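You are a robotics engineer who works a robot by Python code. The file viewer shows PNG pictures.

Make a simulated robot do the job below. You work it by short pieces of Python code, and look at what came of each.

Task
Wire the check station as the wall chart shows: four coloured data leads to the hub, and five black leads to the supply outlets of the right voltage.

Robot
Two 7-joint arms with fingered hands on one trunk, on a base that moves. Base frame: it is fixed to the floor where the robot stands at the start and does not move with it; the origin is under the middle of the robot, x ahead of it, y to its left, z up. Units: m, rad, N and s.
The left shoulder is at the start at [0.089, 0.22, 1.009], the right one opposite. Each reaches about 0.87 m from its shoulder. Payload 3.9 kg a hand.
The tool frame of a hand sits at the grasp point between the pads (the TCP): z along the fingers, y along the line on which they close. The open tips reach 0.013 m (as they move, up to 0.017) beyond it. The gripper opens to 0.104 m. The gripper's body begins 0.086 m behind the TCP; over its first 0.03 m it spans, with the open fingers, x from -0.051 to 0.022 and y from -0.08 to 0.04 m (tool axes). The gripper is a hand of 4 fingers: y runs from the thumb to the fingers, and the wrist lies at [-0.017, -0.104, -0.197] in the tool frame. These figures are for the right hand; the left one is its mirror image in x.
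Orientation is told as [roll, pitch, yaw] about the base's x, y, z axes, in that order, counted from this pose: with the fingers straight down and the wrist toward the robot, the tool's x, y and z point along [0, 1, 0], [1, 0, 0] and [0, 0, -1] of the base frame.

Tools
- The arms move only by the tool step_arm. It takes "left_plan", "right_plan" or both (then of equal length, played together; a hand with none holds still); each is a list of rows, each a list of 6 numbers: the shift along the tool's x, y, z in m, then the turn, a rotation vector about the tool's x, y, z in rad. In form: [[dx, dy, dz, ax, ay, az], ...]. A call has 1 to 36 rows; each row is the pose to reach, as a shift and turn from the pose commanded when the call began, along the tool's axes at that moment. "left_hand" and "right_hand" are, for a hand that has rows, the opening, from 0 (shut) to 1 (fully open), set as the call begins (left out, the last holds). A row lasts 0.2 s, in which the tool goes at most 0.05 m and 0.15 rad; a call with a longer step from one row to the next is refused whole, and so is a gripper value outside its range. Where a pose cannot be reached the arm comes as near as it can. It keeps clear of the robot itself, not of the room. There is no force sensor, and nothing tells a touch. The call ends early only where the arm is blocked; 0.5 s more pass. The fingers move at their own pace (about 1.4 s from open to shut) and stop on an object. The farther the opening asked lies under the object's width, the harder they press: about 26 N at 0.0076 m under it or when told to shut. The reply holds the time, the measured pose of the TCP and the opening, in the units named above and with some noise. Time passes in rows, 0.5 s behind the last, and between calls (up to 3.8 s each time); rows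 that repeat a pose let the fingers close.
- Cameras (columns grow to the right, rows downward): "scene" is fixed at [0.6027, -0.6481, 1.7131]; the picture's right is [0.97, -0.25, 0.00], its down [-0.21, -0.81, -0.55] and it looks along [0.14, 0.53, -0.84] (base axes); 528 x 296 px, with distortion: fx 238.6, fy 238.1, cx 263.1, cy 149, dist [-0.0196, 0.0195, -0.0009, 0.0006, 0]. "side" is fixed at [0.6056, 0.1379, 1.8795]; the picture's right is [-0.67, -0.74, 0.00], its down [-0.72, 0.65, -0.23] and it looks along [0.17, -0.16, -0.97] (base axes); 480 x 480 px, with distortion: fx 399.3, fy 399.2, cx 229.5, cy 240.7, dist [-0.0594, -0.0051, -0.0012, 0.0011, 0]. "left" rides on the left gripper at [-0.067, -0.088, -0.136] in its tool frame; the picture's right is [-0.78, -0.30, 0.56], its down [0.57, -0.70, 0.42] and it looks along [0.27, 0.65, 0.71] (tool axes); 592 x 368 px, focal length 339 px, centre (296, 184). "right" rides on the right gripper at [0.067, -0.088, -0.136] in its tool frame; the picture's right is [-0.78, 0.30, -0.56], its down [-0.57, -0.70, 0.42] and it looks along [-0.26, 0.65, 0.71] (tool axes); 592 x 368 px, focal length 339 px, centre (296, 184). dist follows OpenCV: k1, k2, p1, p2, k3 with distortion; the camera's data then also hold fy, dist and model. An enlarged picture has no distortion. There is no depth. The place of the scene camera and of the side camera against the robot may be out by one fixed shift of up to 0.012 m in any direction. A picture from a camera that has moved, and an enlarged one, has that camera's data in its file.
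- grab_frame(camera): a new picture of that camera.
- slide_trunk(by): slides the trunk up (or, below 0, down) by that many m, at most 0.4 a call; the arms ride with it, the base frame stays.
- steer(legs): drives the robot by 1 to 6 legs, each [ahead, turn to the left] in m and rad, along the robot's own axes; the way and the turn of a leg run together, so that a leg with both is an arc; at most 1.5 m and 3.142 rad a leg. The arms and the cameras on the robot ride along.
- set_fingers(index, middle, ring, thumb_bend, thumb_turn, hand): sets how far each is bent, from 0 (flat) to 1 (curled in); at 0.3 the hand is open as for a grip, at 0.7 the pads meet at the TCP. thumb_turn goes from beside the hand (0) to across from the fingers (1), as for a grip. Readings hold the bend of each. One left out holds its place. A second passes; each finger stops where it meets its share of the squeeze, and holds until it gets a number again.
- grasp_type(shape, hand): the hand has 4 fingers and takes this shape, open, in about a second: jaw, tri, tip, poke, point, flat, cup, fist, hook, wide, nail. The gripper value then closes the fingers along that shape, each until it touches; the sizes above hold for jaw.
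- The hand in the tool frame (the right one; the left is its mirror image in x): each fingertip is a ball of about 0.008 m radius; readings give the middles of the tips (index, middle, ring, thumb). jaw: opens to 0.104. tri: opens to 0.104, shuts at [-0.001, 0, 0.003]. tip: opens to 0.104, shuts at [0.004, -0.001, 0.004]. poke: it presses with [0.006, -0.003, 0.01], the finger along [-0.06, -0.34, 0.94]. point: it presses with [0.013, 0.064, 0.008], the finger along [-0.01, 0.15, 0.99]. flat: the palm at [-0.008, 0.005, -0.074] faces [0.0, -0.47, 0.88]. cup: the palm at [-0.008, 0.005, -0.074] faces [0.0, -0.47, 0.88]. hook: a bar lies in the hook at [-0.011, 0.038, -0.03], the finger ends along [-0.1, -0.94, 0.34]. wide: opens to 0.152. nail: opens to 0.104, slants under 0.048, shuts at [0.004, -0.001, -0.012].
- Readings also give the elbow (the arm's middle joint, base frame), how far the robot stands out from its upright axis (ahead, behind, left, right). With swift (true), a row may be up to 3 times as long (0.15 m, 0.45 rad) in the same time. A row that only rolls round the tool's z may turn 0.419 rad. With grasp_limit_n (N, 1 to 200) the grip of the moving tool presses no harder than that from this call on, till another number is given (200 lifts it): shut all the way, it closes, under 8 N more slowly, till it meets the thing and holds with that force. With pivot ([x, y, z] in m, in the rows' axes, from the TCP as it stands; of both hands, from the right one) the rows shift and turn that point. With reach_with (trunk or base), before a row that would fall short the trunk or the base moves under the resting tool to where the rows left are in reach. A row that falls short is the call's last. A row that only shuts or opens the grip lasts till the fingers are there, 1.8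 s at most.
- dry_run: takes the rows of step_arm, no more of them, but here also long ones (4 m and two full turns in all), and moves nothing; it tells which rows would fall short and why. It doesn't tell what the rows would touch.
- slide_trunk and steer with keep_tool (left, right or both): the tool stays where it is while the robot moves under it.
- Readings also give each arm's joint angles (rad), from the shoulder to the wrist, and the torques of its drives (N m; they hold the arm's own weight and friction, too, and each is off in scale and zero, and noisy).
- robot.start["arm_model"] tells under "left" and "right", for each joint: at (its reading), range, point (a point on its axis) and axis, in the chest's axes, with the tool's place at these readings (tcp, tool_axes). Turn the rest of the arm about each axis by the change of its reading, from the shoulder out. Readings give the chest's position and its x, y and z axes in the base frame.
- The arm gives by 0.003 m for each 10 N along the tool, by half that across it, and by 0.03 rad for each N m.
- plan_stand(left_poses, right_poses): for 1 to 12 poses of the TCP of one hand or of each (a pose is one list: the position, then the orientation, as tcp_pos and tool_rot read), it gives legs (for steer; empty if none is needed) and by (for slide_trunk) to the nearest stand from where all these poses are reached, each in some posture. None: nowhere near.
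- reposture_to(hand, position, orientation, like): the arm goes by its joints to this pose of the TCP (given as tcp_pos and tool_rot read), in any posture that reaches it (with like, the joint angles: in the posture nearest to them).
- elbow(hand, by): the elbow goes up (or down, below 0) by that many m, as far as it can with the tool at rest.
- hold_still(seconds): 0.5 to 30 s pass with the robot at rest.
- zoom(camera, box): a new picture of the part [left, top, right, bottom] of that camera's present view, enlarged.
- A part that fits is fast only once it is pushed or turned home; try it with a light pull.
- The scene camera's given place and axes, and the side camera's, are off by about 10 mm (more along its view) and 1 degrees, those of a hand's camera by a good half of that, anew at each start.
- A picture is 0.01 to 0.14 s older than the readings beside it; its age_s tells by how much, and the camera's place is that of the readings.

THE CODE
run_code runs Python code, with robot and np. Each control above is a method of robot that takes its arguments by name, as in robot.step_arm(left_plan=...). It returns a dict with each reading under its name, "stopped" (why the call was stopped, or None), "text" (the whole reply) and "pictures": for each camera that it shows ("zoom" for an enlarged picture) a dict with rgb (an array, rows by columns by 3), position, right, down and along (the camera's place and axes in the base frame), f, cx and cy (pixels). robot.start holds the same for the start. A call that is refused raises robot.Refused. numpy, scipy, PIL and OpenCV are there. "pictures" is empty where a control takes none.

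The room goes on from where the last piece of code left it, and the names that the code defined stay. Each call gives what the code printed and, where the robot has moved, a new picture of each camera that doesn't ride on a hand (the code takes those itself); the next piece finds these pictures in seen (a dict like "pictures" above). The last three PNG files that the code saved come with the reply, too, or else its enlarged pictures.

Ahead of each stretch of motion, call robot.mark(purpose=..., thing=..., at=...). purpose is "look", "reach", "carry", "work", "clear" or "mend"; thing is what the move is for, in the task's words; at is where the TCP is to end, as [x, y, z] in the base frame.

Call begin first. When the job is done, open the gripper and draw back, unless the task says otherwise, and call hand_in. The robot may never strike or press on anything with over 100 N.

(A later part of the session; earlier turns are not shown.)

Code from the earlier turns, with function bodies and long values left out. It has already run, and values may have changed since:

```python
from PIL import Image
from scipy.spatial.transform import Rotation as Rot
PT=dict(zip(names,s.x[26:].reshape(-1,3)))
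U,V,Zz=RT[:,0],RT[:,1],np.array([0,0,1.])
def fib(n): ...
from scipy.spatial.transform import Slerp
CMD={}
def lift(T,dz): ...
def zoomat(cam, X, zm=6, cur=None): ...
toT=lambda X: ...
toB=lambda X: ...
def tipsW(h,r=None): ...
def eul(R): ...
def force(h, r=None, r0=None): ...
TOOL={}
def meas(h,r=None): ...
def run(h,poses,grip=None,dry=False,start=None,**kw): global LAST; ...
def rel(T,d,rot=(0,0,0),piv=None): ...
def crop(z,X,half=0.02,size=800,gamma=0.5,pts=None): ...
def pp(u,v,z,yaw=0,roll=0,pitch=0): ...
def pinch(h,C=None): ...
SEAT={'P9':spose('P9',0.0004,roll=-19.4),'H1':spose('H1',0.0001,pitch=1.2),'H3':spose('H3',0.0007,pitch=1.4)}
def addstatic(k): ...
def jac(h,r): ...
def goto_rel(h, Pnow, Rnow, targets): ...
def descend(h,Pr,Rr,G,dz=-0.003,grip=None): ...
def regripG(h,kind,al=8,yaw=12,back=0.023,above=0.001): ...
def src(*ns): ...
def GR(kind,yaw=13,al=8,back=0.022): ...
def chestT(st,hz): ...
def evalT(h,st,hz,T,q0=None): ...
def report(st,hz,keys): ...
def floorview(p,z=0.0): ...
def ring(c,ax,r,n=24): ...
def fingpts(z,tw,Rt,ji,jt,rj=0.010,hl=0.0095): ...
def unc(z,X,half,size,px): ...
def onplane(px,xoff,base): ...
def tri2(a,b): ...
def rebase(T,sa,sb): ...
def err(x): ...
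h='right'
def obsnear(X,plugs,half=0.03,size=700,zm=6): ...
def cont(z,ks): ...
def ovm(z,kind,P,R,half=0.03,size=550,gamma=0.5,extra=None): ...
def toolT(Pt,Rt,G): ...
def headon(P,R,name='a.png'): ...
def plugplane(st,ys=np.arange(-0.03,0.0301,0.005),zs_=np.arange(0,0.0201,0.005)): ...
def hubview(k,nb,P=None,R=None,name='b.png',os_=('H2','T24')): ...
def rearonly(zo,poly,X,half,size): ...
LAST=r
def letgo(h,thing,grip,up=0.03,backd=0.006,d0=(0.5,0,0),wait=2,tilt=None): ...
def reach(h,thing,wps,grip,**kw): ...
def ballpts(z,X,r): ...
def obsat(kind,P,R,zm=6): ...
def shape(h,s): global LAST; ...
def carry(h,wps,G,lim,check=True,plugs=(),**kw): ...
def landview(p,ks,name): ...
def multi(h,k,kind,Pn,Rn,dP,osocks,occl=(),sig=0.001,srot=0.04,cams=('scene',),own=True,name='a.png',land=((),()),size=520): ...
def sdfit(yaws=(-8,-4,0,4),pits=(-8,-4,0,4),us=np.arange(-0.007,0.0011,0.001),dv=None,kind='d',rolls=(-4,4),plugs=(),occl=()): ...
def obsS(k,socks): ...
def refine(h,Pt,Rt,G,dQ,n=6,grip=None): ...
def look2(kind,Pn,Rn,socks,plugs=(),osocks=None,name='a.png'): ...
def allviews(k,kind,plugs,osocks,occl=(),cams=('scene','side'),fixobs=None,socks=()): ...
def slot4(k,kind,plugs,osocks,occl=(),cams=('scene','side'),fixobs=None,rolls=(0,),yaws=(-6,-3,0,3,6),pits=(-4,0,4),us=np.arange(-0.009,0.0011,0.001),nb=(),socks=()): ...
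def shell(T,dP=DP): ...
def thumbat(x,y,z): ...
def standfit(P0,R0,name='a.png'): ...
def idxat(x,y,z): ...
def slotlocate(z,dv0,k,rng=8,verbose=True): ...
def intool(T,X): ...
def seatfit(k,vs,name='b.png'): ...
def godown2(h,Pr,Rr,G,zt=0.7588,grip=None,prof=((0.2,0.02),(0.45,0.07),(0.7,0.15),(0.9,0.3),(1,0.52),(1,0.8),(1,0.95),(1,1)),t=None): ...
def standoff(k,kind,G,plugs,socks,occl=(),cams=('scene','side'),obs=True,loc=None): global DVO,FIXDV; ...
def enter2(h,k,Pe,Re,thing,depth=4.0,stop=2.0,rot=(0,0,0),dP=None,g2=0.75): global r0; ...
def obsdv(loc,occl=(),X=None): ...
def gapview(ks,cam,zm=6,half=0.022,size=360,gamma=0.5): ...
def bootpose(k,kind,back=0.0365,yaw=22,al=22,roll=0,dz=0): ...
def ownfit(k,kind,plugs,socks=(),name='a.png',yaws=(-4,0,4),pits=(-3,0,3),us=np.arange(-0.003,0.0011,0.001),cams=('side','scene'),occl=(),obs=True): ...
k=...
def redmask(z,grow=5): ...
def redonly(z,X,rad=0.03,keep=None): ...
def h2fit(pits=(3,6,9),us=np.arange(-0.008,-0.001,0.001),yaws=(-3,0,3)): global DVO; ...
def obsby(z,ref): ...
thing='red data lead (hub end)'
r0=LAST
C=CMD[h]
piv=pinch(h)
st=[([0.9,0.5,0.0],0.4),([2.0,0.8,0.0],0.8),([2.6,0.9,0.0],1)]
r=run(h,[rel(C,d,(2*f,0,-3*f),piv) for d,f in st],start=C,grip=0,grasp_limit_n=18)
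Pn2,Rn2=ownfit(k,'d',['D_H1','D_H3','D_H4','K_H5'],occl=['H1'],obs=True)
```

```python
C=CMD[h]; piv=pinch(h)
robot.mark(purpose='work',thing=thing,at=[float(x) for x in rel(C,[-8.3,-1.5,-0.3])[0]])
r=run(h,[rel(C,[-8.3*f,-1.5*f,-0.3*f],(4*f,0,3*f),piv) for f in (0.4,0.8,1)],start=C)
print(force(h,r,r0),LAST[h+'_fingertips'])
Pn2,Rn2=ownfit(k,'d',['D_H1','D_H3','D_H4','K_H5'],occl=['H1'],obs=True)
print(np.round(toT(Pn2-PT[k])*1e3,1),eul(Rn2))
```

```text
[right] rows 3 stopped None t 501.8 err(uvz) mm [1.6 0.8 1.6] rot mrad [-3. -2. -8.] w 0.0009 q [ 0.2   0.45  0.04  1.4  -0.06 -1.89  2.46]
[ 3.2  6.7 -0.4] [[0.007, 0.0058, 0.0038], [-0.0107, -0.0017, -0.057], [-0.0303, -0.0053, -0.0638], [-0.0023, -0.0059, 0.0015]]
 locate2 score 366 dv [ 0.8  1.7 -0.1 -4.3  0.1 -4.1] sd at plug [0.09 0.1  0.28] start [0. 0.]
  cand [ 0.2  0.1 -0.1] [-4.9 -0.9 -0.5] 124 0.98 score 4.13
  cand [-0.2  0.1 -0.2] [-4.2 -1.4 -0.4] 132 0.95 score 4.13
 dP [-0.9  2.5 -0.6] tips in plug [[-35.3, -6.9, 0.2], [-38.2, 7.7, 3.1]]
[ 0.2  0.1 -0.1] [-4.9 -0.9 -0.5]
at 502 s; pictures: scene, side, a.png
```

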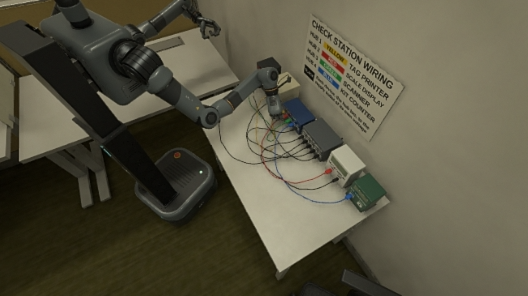

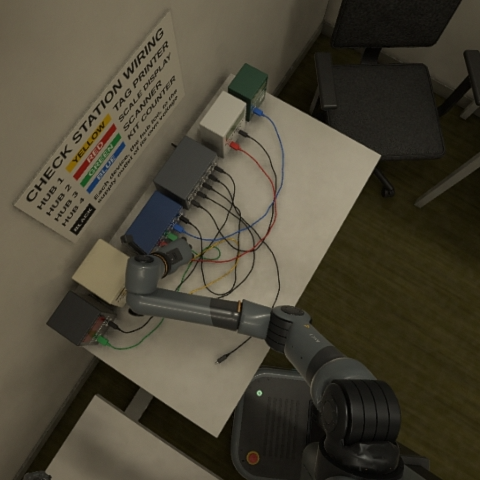

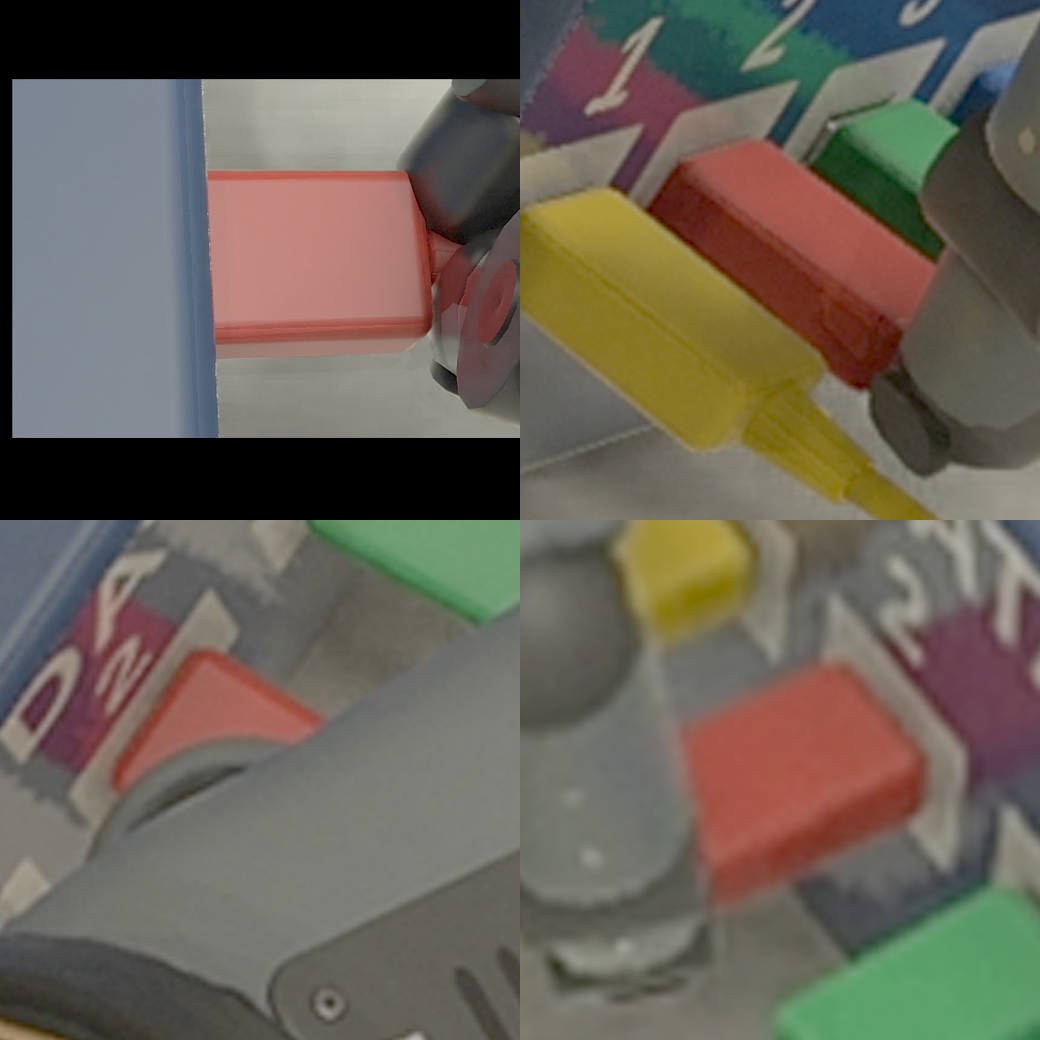

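```python
SEAT['H2']=(PT['H2']+toB([0,0,-0.0001]),pp(0,0,0,-0.4,-3,-1)[1]); BUSY=set()
DQ=toB([-0.0006,0.0027,-0.0007])
k='H3'; thing='green data lead (hub end)'
T=bootpose(k,'d',back=0.0395,yaw=19,al=18,roll=-2); Th=lift(T,0.0145)
C=CMD[h]; A=rel(C,[-1.5,-1.0,0]); B=rel(C,[-4.5,-1.5,6]); B1=rel(C,[-5.5,-3.5,14.5])
mid=lambda a,f,dz:(a[0]+(Th[0]-a[0])*f+Zz*dz,Slerp([0,1],Rot.from_matrix([a[1],Th[1]]))(f).as_matrix())
ps=[A,A,B,B1,mid(B1,0.35,0.003),mid(B1,0.8,0.003),Th]
tt=np.array([[0.0079,0.0145,0.0037],[-0.0107,-0.003,-0.0459],[-0.0298,-0.0077,-0.0539],[-0.001,-0.0154,0.0027]])
for p_ in ps[1:]+[T]: print(np.round(toT(p_[0]-C[0])*1e3,1),room(h,p_,DQ,tips=tt,plugs=['H1','H2','H3','H4']))
```

```text
[-1.5 -1.   0. ] ['H t1.0 23.9', 'H1 t0.2 body -0.6 boot 2.8 cord 5.1', 'H2 i0.0 body 9.3 boot 7.3 cord 7.7', 'H2 t0.0 body 0.2 boot 2.8 cord 4.8', 'H3 i0.0 body 8.3 boot 5.1 cord 4.0']
[-4.5 -1.5  6. ] ['H1 t0.0 body 3.6 boot 5.9 cord 7.4', 'H2 i0.0 body 12.3 boot 9.2 cord 8.6', 'H2 t0.0 body 2.7 boot 3.8 cord 5.2', 'H3 i0.0 body 10.7 boot 8.3 cord 7.6']
[-5.5 -3.5 14.5] ['H1 t0.0 body 9.8 boot 12.4 cord 13.8', 'H2 t0.0 body 7.1 boot 7.5 cord 8.8', 'H3 i0.0 body 13.4 boot 11.5 cord 11.5']
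[ -4.9 -14.1  16.8] ['H2 t0.0 body 7.5 boot 5.1 cord 6.4', 'H3 i0.0 body 12.6 boot 8.5 cord 8.7']
[ -4.2 -27.8  15.8] ['H2 t0.0 body 6.9 boot 6.8 cord 8.0', 'H3 i0.0 body 12.3 boot 9.9 cord 10.5']
[ -3.9 -33.8  12.4] ['H2 t0.0 body 7.1 boot 8.3 cord 9.5', 'H3 i0.0 body 11.7 boot 11.1 cord 11.9', 'H3 t0.0 body 7.3 boot 9.7 cord 11.1', 'H4 i0.0 body 9.5 boot 7.7 cord 8.4']
[ -3.9 -33.8  -2.1] ['H2 t0.4 body 3.3 boot 1.3 cord 2.2', 'H3 i0.0 body 8.6 boot 6.0 cord 6.4', 'H3 t0.0 body 4.1 boot 4.9 cord 6.2', 'H4 i0.0 body 6.8 boot 1.2 cord -0.8']
at 502 s; pictures: none, as the robot has not moved
```

```python
A=rel(C,[-2.0,-1.8,0.2]); A2=rel(C,[-3.2,-2.0,1.0]); B=rel(C,[-5,-2,7]); B1=rel(C,[-5.5,-4,15])
ps=[A,A2,B,B1,mid(B1,0.35,0.003),mid(B1,0.8,0.003),Th]
robot.mark(purpose='reach',thing=thing,at=[float(x) for x in T[0]])
r=run(h,ps,grip=0.135,start=C); r0=LAST
print(LAST[h+'_fingertips'])
Pn,Rn=SEAT[k]
dQ=look2('d',Pn,Rn,[],plugs=['D_H1','D_H4','K_H5','K_P12'])
print(room(h,dP=dQ,plugs=['H2','H3','H4']))
```

```text
[right] rows 7 stopped None t 503.6 err(uvz) mm [ 1.6  0.4 -0.6] rot mrad [ 2. -2. -2.] w 0.0135 q [ 0.07  0.53  0.    1.52 -0.09 -1.79  2.36]
[[0.0081, 0.014, 0.0038], [-0.011, -0.0022, -0.0458], [-0.0308, -0.0068, -0.0538], [0.0005, -0.0161, 0.0027]]
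 locate2 score 430 dv [ 0.7  4.  -1.1  1.6 -2.5 -1.4] sd at plug [0.08 0.12 0.26] start [0. 1.]
dP [-0.7  3.6 -1. ] tips in plug [[-38.3, -12.3, 14.3], [-34.4, 18.5, 12.5]]
['H2 t0.0 body 4.1 boot 6.8 cord 8.4', 'H3 i0.0 body 9.1 boot 8.8 cord 10.0', 'H3 t0.0 body 6.2 boot 10.4 cord 12.3', 'H4 i0.0 body 8.2 boot 7.9 cord 9.0']
at 504 s; pictures: scene, side, a.png
```

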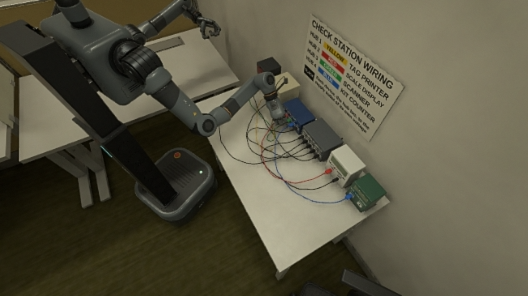

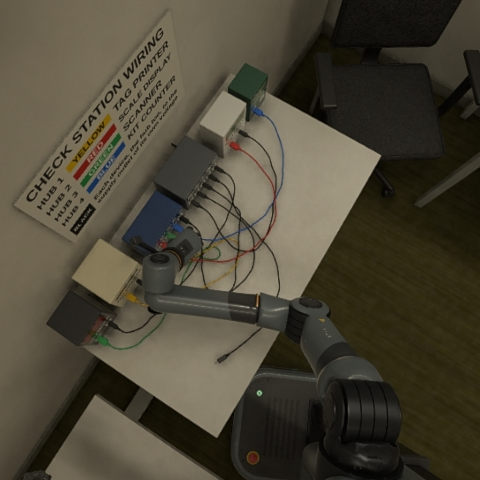

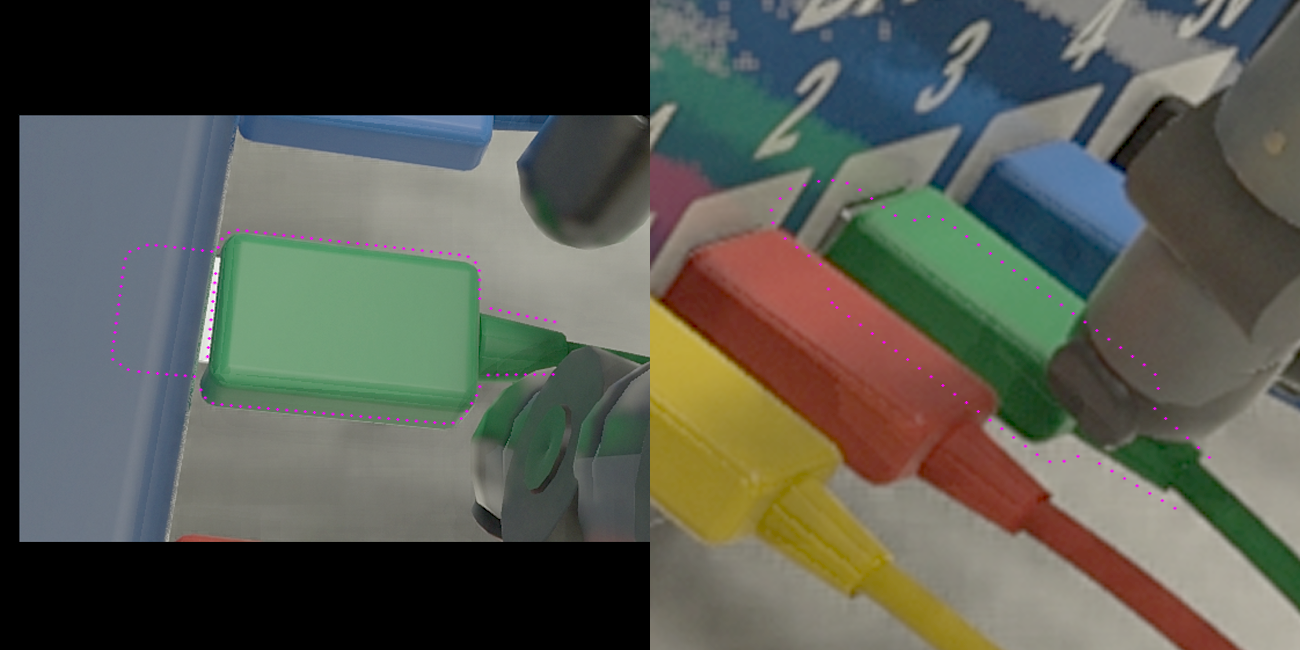

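```python
Pn,Rn=ownfit(k,'d',['D_H1','D_H4','K_H5','K_P12'],occl=['H2'],obs=False,pits=(-6,-3,0))
SEAT[k]=(Pn,Rn); print(np.round(toT(Pn-PT[k])*1e3,1),eul(Rn))
tw=(tipsW(h)[[0,3]]+dQ-Pn)@Rn; print(np.round(tw*1e3,1))
d=toT(Rn@(np.array([-0.0372,0.0003,-0.0003])-tw.mean(0)))*1e3; print(d)
print(room(h,rel(meas(h),d),dQ,plugs=['H2','H3','H4']), toT(meas(h)[0]-CMD[h][0])*1e3)
```

```text
locate2 score 427 dv [ 0.7  4.  -1.1  1.6 -2.2 -1.5] sd at plug [0.07 0.12 0.26] start [0. 1.]
  cand [-0.7 -0.5 -0.9] [-4.7 -6.2  3.3] 236 0.98 score 6.19
  cand [-0.7 -0.4 -0.8] [-5.6 -6.4  3.4] 242 0.98 score 6.12
 dP [-0.7  3.6 -1. ] tips in plug [[-37.5, -14.5, 14.6], [-33.4, 16.2, 17.5]]
[-0.7 -0.5 -0.9] [-4.7 -6.2  3.3]
[[-37.5 -14.5  14.6]
 [-33.4  16.2  17.5]]
[  0.1065  -1.8792 -16.3188]
['H2 t0.5 body 0.3 boot 0.1 cord 1.5', 'H3 i0.0 body 7.1 boot 5.7 cord 6.6', 'H3 t0.0 body 1.6 boot 4.4 cord 6.3', 'H4 i0.1 body 5.1 boot -1.0 cord -2.8'] [ 1.6462  0.3892 -0.6183]
at 504 s; pictures: a.png
```

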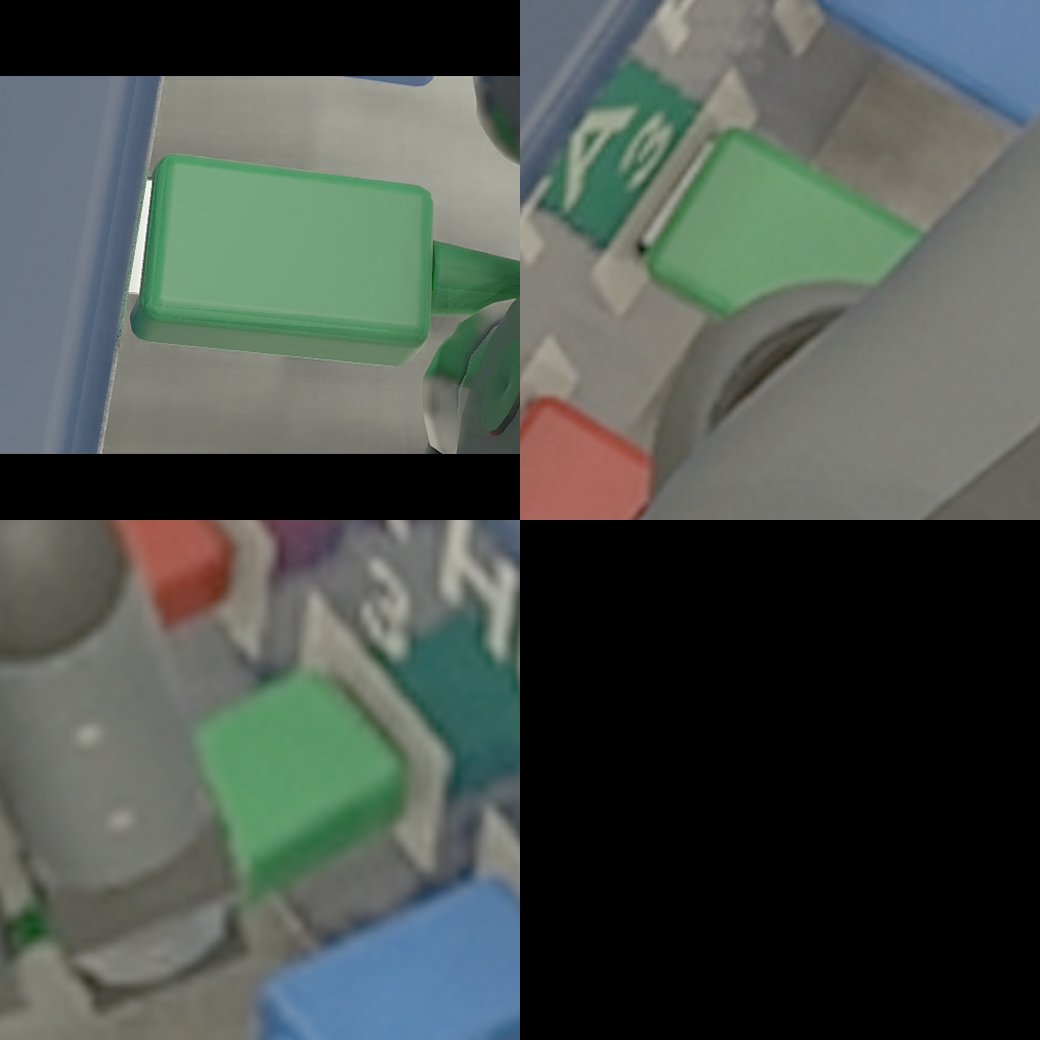

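```python
C=CMD[h]; dd=d+np.array([-1.0,0.4,0.5])
r=run(h,[rel(C,dd*np.array([a,a,b])) for a,b in ((0.6,0.12),(1,0.4),(1,0.75),(1,0.95),(1,1))],start=C,grip=0.09)
print(force(h,r,r0),LAST[h+'_fingertips'])
dQ=look2('d',Pn,Rn,[],plugs=['D_H1','D_H4','K_H5','K_P12'])
print(room(h,dP=dQ,plugs=['H2','H3','H4']))
```

```text
[right] rows 5 stopped None t 505.1 err(uvz) mm [ 2.7  1.2 -1.9] rot mrad [ 1. -4. -3.] w 0.0080 q [ 0.07  0.52 -0.    1.48 -0.09 -1.75  2.37]
[-0.4  1.5  0.6] [[0.0083, 0.0118, 0.0053], [-0.011, -0.0022, -0.0458], [-0.0308, -0.0068, -0.0538], [-0.0005, -0.0136, 0.0032]]
 locate2 score 430 dv [ 0.9  2.2 -0.   0.9 -0.6 -2.1] sd at plug [0.08 0.11 0.23] start [ 0. -1.]
dP [-1.1  1.7 -0.8] tips in plug [[-38.5, -13.7, -3.5], [-37.4, 13.1, -0.4]]
['H2 t0.6 body 3.1 boot 2.0 cord 3.0', 'H3 i0.0 body 5.7 boot 4.5 cord 5.5', 'H3 t0.0 body 1.4 boot 1.8 cord 3.3', 'H4 i0.2 body 5.0 boot -1.1 cord -2.9']
at 505 s; pictures: scene, side, a.png
```

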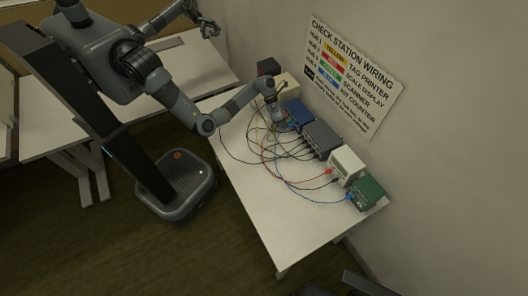

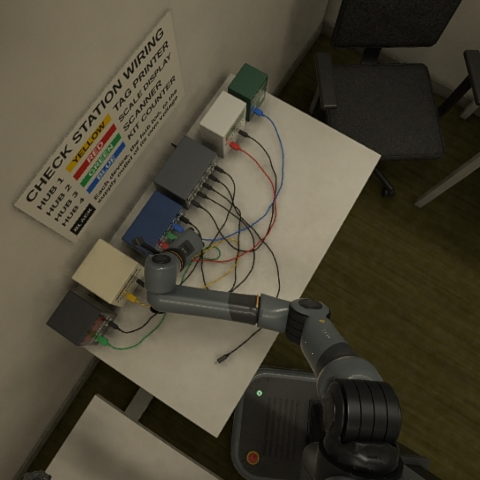

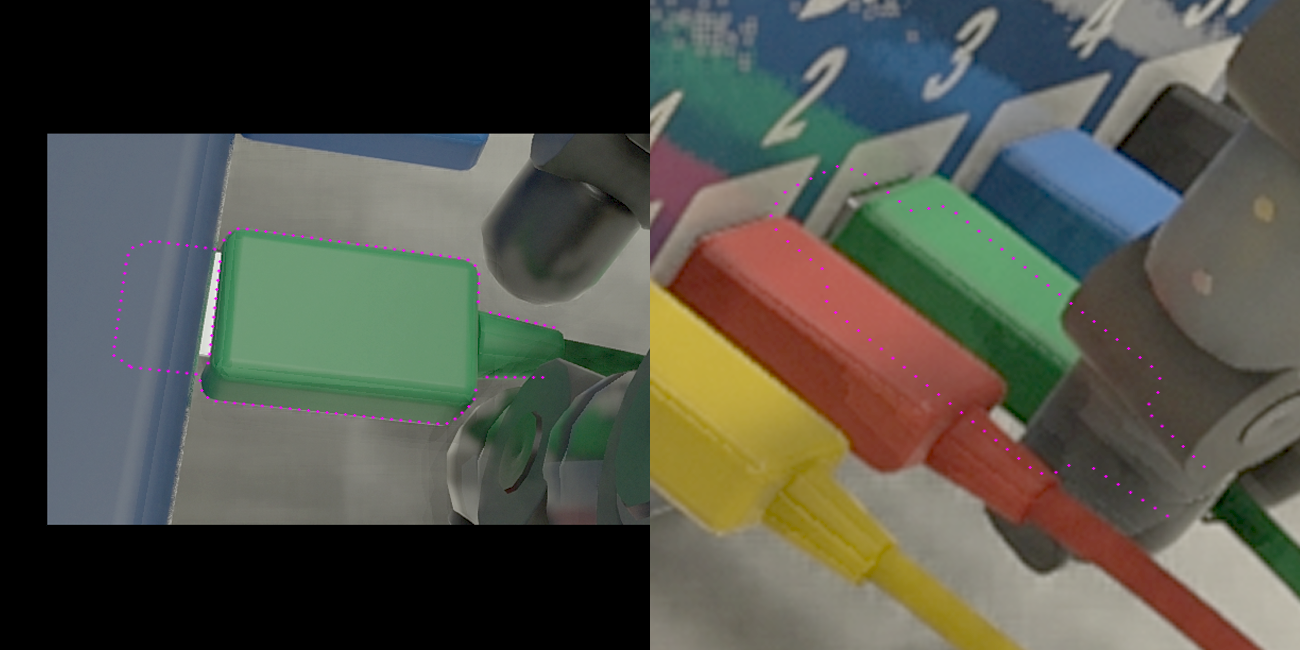

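```python
C=CMD[h]
r=run(h,[rel(C,[0.5,0.2,1.6])],start=C,grip=0,grasp_limit_n=12)
print(force(h,r,r0),LAST[h+'_fingertips'],np.round(toT(tipsW(h)[[0,3]]+dQ-PT[k])*1e3,1).tolist())
C=CMD[h]; piv=pinch(h); tw=toT(tipsW(h)[[0,3]]+dQ-PT[k]).mean(0)*1e3; print(tw)
dv=float(np.clip(0.3-tw[1],0,4)); dz=float(np.clip(-0.3-tw[2],0,6)); print(dv,dz)
robot.mark(purpose='work',thing=thing,at=[float(x) for x in rel(C,[8,dv,dz])[0]])
st=[([0.8,0.35*dv,0.35*dz],0.3),([2.4,0.8*dv,0.8*dz],0.7),([4.8,dv,dz],1),([7.0,dv+0.4,dz],1),([8.2,dv+0.6,dz],1)]
r=run(h,[rel(C,d_,(1*f,2*f,-4*f),piv) for d_,f in st],start=C)
print(force(h,r,r0),LAST[h+'_fingertips'])
Pn2,Rn2=ownfit(k,'d',['D_H1','D_H4','K_H5','K_P12'],occl=['H2'],obs=False)
print(np.round(toT(Pn2-PT[k])*1e3,1),eul(Rn2))
Image.fromarray(crop(zoomat('left',PT[k]-0.012*U),PT[k]-0.012*U,0.04,700,gamma=0.5)).save('b.png')
```

```text
[right] rows 1 stopped None t 505.8 err(uvz) mm [ 1.9 -0.5 -0.7] rot mrad [ 1. -3. -2.] w 0.0001 q [ 0.07  0.52 -0.    1.49 -0.09 -1.75  2.37]
[0.5 0.8 1. ] [[0.0069, 0.006, 0.004], [-0.011, -0.0022, -0.0458], [-0.0308, -0.0068, -0.0538], [0.0001, -0.0114, 0.0032]] [[-38.0, -12.1, -3.5], [-38.9, 6.6, -3.6]]
[-38.4293  -2.7197  -3.5816]
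3.01970856006748 3.281624788220328
[right] rows 5 stopped None t 507.3 err(uvz) mm [-2.4 -0.6 -1.3] rot mrad [ -2.   0. -10.] w 0.0001 q [ 0.14  0.51  0.01  1.41 -0.07 -1.81  2.39]
[11.4  6.6  3.5] [[0.0072, 0.0083, 0.005], [-0.0115, -0.002, -0.0567], [-0.0301, -0.0051, -0.0636], [-0.003, -0.0064, 0.0022]]
 locate2 score 387 dv [ 0.9  3.  -0.   1.5 -2.6 -2.3] sd at plug [0.08 0.12 0.24] start [0. 0.]
  cand [-0.6 -0.2 -0.1] [-8.5 -0.2  3.9] 135 0.99 score 4.34
  cand [-2.8 -0.4 -0.3] [-7.9 -0.6  4.1] 124 0.97 score 3.77
 dP [-0.8  2.4 -1.3] tips in plug [[-34.8, -7.2, -3.3], [-37.7, 10.3, 0.4]]
[-0.6 -0.2 -0.1] [-8.5 -0.2  3.9]
at 507 s; pictures: scene, side, a.png, b.png
```

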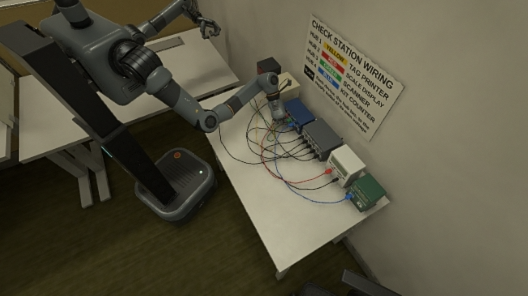

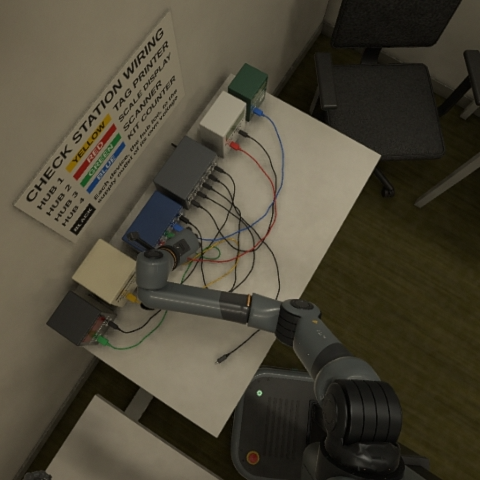

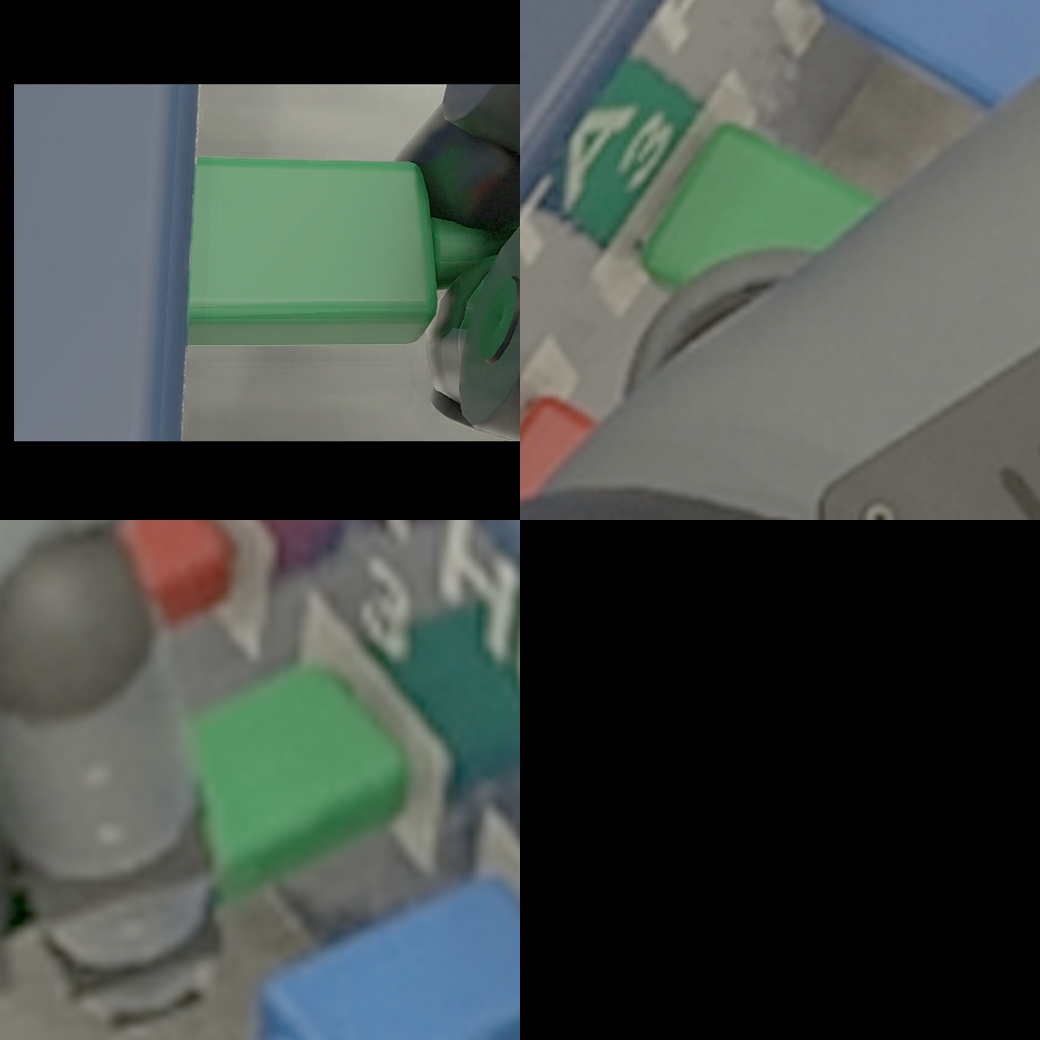

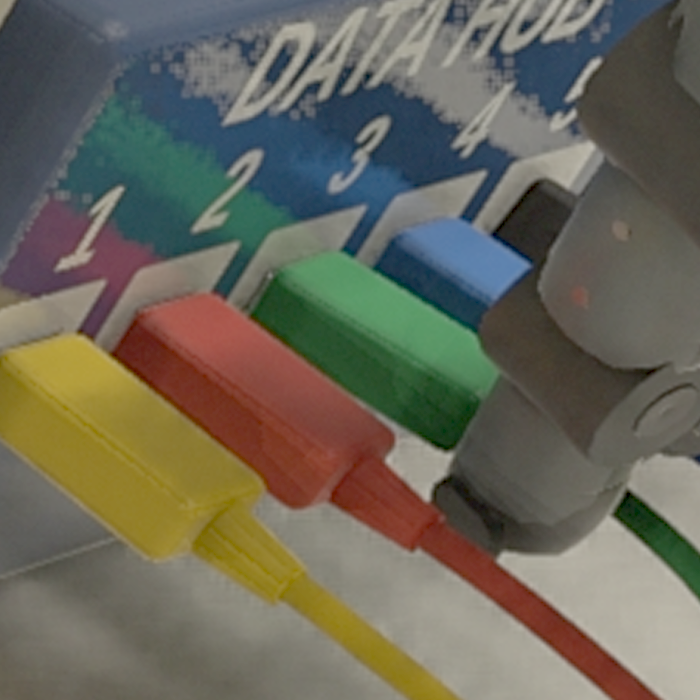

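```python
C=CMD[h]; piv=pinch(h)
robot.mark(purpose='work',thing=thing,at=[float(x) for x in rel(C,[2.5,2.6,0.2])[0]])
r=run(h,[rel(C,[2.5*f,2.6*f,0.2*f],(2*f,0,-5*f),piv) for f in (0.35,0.75,1)],start=C,grip=0,grasp_limit_n=18)
print(force(h,r,r0),LAST[h+'_fingertips'])
Pn2,Rn2=ownfit(k,'d',['D_H1','D_H4','K_H5','K_P12'],occl=['H2'],obs=False)
print(np.round(toT(Pn2-PT[k])*1e3,1),eul(Rn2))
Image.fromarray(crop(zoomat('left',PT[k]-0.012*U),PT[k]-0.012*U,0.04,700,gamma=0.5)).save('b.png')
```

```text
[right] rows 3 stopped None t 508.1 err(uvz) mm [-3.6 -0.8 -1.4] rot mrad [-1.  7. -4.] w 0.0001 q [ 0.18  0.5   0.04  1.37 -0.06 -1.85  2.43]
[16.4  8.2  5. ] [[0.007, 0.0069, 0.0045], [-0.0115, -0.002, -0.0567], [-0.0301, -0.0051, -0.0636], [-0.0034, -0.0056, 0.0025]]
 locate2 score 381 dv [ 0.9  3.5  0.9  4.  -0.5 -1.8] sd at plug [0.08 0.12 0.24] start [0. 0.]
  cand [-0.3  0.  -0. ] [-7.6  1.1  0.4] 113 0.98 score 3.85
  cand [ 0.7 -0.   0. ] [-6.8  0.7  0.3] 116 0.98 score 3.62
 dP [-1.3  2.1 -1.9] tips in plug [[-34.0, -6.1, -4.2], [-37.5, 9.7, -1.6]]
[-0.3  0.  -0. ] [-7.6  1.1  0.4]
at 508 s; pictures: scene, side, a.png, b.png
```

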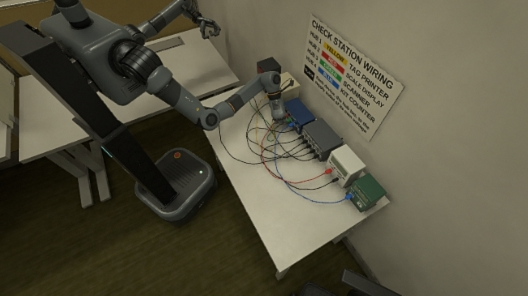

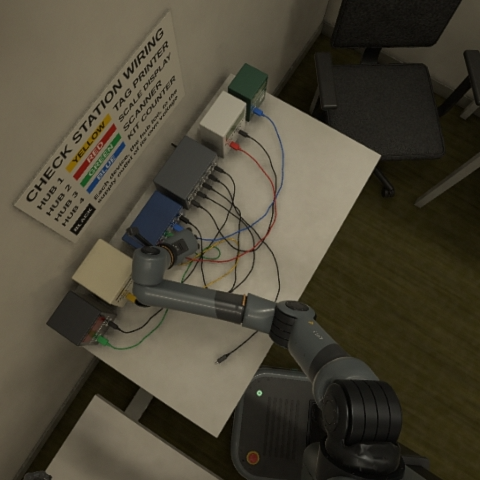

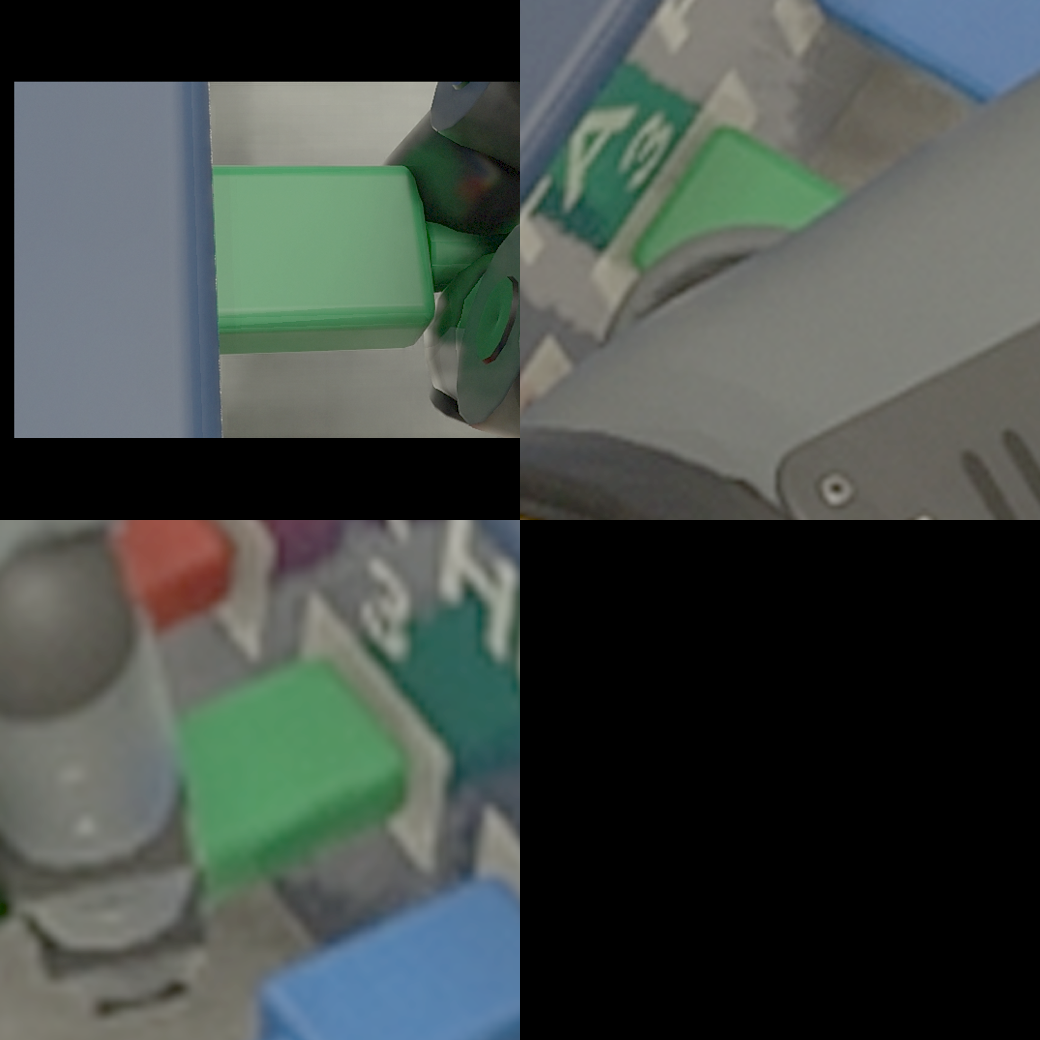

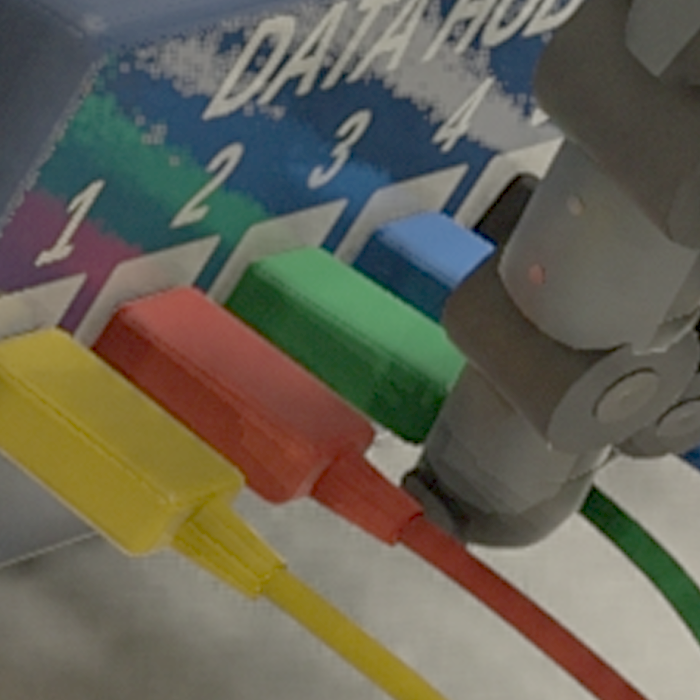

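```python
C=CMD[h]; piv=pinch(h)
robot.mark(purpose='work',thing=thing,at=[float(x) for x in rel(C,[-7.2,-1.8,-1.0])[0]])
r=run(h,[rel(C,[-7.2*f,-1.8*f,-1.0*f],(3*f,0,3*f),piv) for f in (0.4,0.8,1)],start=C)
print(force(h,r,r0),LAST[h+'_fingertips'])
Pn2,Rn2=ownfit(k,'d',['D_H1','D_H4','K_H5','K_P12'],occl=['H2'],obs=False)
print(np.round(toT(Pn2-PT[k])*1e3,1),eul(Rn2))
print(np.round(toT(tipsW(h)[[0,3]]+dQ-PT[k])*1e3,1))
```

```text
[right] rows 3 stopped None t 509.0 err(uvz) mm [ 1.4  0.3 -0.9] rot mrad [-3.  1. -8.] w 0.0001 q [ 0.14  0.51  0.06  1.44 -0.   -1.82  2.39]
[2.8 5.2 2. ] [[0.007, 0.0069, 0.0045], [-0.0115, -0.002, -0.0567], [-0.0301, -0.0051, -0.0636], [-0.0033, -0.0058, 0.0022]]
 locate2 score 391 dv [ 0.4  3.5 -0.5  2.4 -1.9  0.4] sd at plug [0.08 0.11 0.23] start [1. 0.]
  cand [-0.2  0.2 -0.1] [-5.6  1.4  0.2] 130 0.98 score 4.09
  cand [-0.2  0.1 -0.1] [-4.9  0.8  0.4] 128 0.97 score 3.99
 dP [-0.1  2.9 -1. ] tips in plug [[-34.8, -6.3, -4.2], [-39.0, 9.4, -1.0]]
[-0.2  0.2 -0.1] [-5.6  1.4  0.2]
[[-36.   -7.9  -2.6]
 [-40.3   8.   -0.9]]
at 509 s; pictures: scene, side, a.png
```

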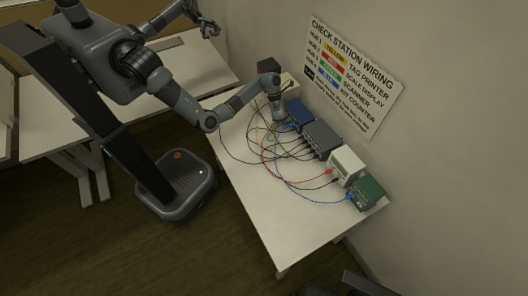

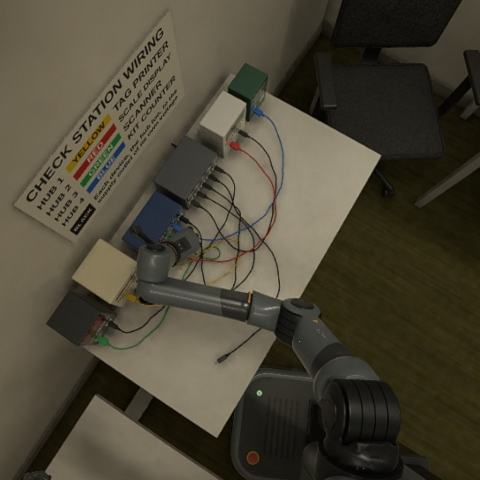

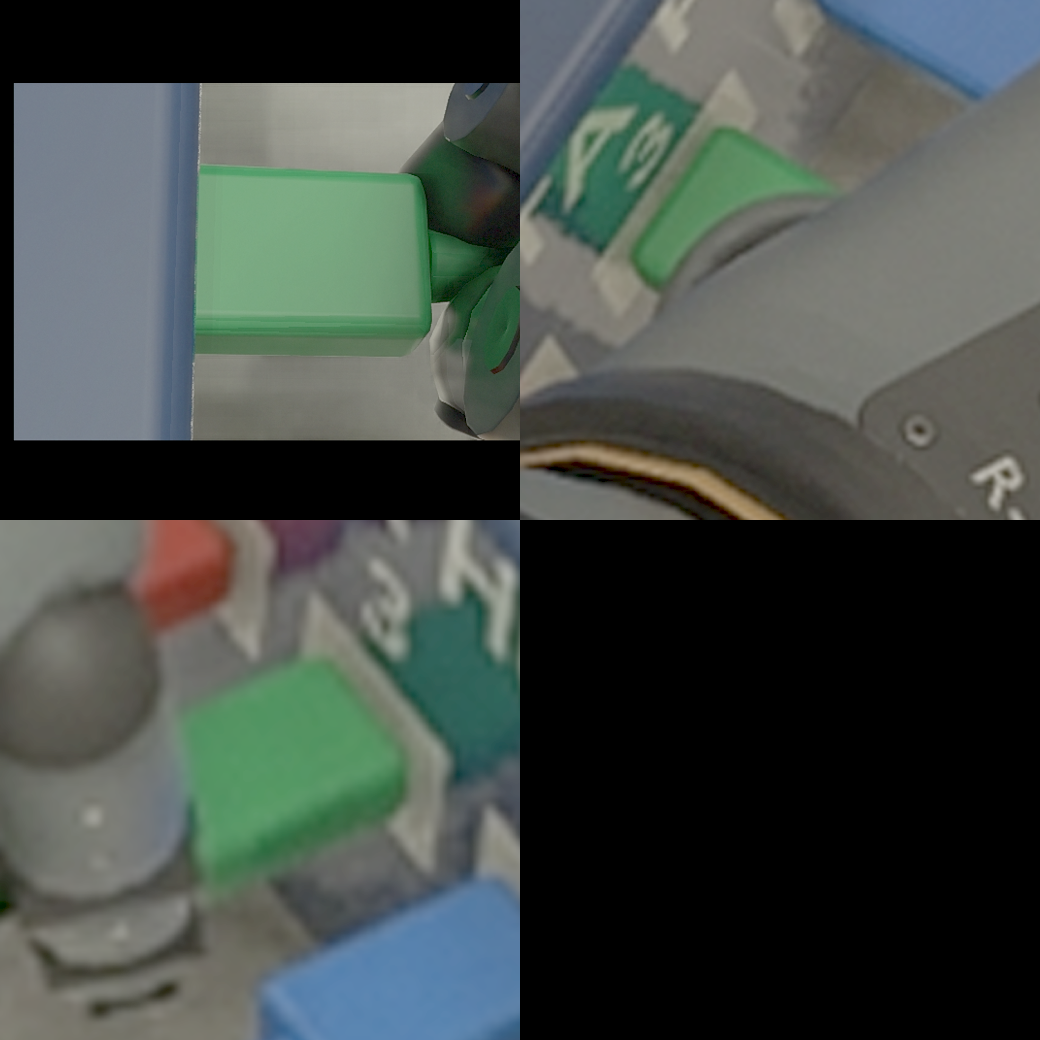

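```python
SEAT['H3']=(PT['H3']+toB([-0.0001,0,-0.0001]),pp(0,0,0,0.3,-4,0)[1])
C=CMD[h]; ps=[rel(C,d_) for d_ in ([-1.2,-0.8,0],[-2.6,-0.9,1.0],[-5,-0.9,7],[-9,-0.9,18],[-14,-0.9,29],[-17,-0.9,34])]
robot.mark(purpose='clear',thing=thing,at=[float(x) for x in ps[-1][0]])
r=run(h,ps,grip=0.12,start=C)
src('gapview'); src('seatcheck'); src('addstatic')
```

```text
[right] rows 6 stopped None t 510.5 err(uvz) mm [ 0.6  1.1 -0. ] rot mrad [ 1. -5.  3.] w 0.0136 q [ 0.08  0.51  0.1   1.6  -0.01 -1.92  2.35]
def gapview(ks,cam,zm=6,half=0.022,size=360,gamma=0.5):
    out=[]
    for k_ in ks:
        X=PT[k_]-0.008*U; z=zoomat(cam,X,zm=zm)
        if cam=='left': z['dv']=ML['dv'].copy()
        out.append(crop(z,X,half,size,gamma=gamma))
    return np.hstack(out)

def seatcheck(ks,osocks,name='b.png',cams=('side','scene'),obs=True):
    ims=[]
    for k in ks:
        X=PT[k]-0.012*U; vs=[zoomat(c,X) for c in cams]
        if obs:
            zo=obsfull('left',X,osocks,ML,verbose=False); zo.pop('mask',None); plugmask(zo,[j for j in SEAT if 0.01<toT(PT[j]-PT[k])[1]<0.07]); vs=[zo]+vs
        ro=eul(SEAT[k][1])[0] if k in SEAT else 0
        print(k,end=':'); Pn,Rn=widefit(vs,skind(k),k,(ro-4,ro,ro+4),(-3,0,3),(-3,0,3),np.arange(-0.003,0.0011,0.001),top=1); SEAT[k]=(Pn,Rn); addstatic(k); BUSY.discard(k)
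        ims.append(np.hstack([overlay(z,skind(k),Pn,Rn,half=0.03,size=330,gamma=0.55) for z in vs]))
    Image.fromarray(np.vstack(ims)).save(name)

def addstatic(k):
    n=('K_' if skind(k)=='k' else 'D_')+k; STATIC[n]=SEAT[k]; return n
at 511 s; pictures: scene, side
```

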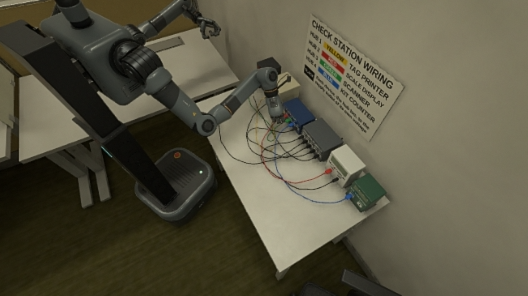

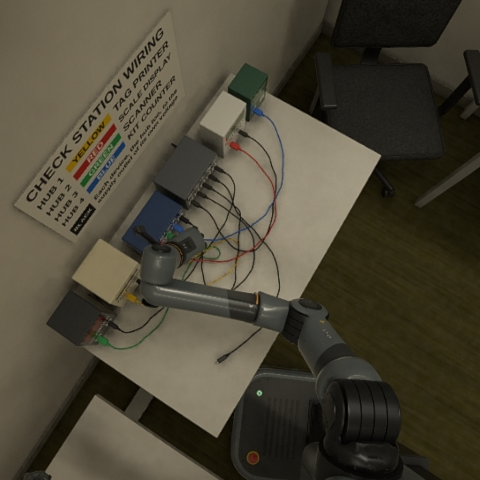

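```python
addstatic('H2'); addstatic('H3')
print(toT(TOOL[h][0]) if False else '', toT(robot.grab_frame(camera='right')['pictures']['right']['position']))
a=gapview(['H1','H2','H3','H4','H5'],'right',size=300); b=gapview(['P12','P24','P5','P18','P9'],'right',size=300)
c=gapview(['H1','H2','H3','H4','H5'],'side',size=300); d_=gapview(['P12','P24','P5','P18','P9'],'side',size=300)
Image.fromarray(np.vstack([a,b,c,d_])).save('a.png')
```

```text
[ 0.9056 -0.1353  0.9877]
at 511 s; pictures: a.png
```

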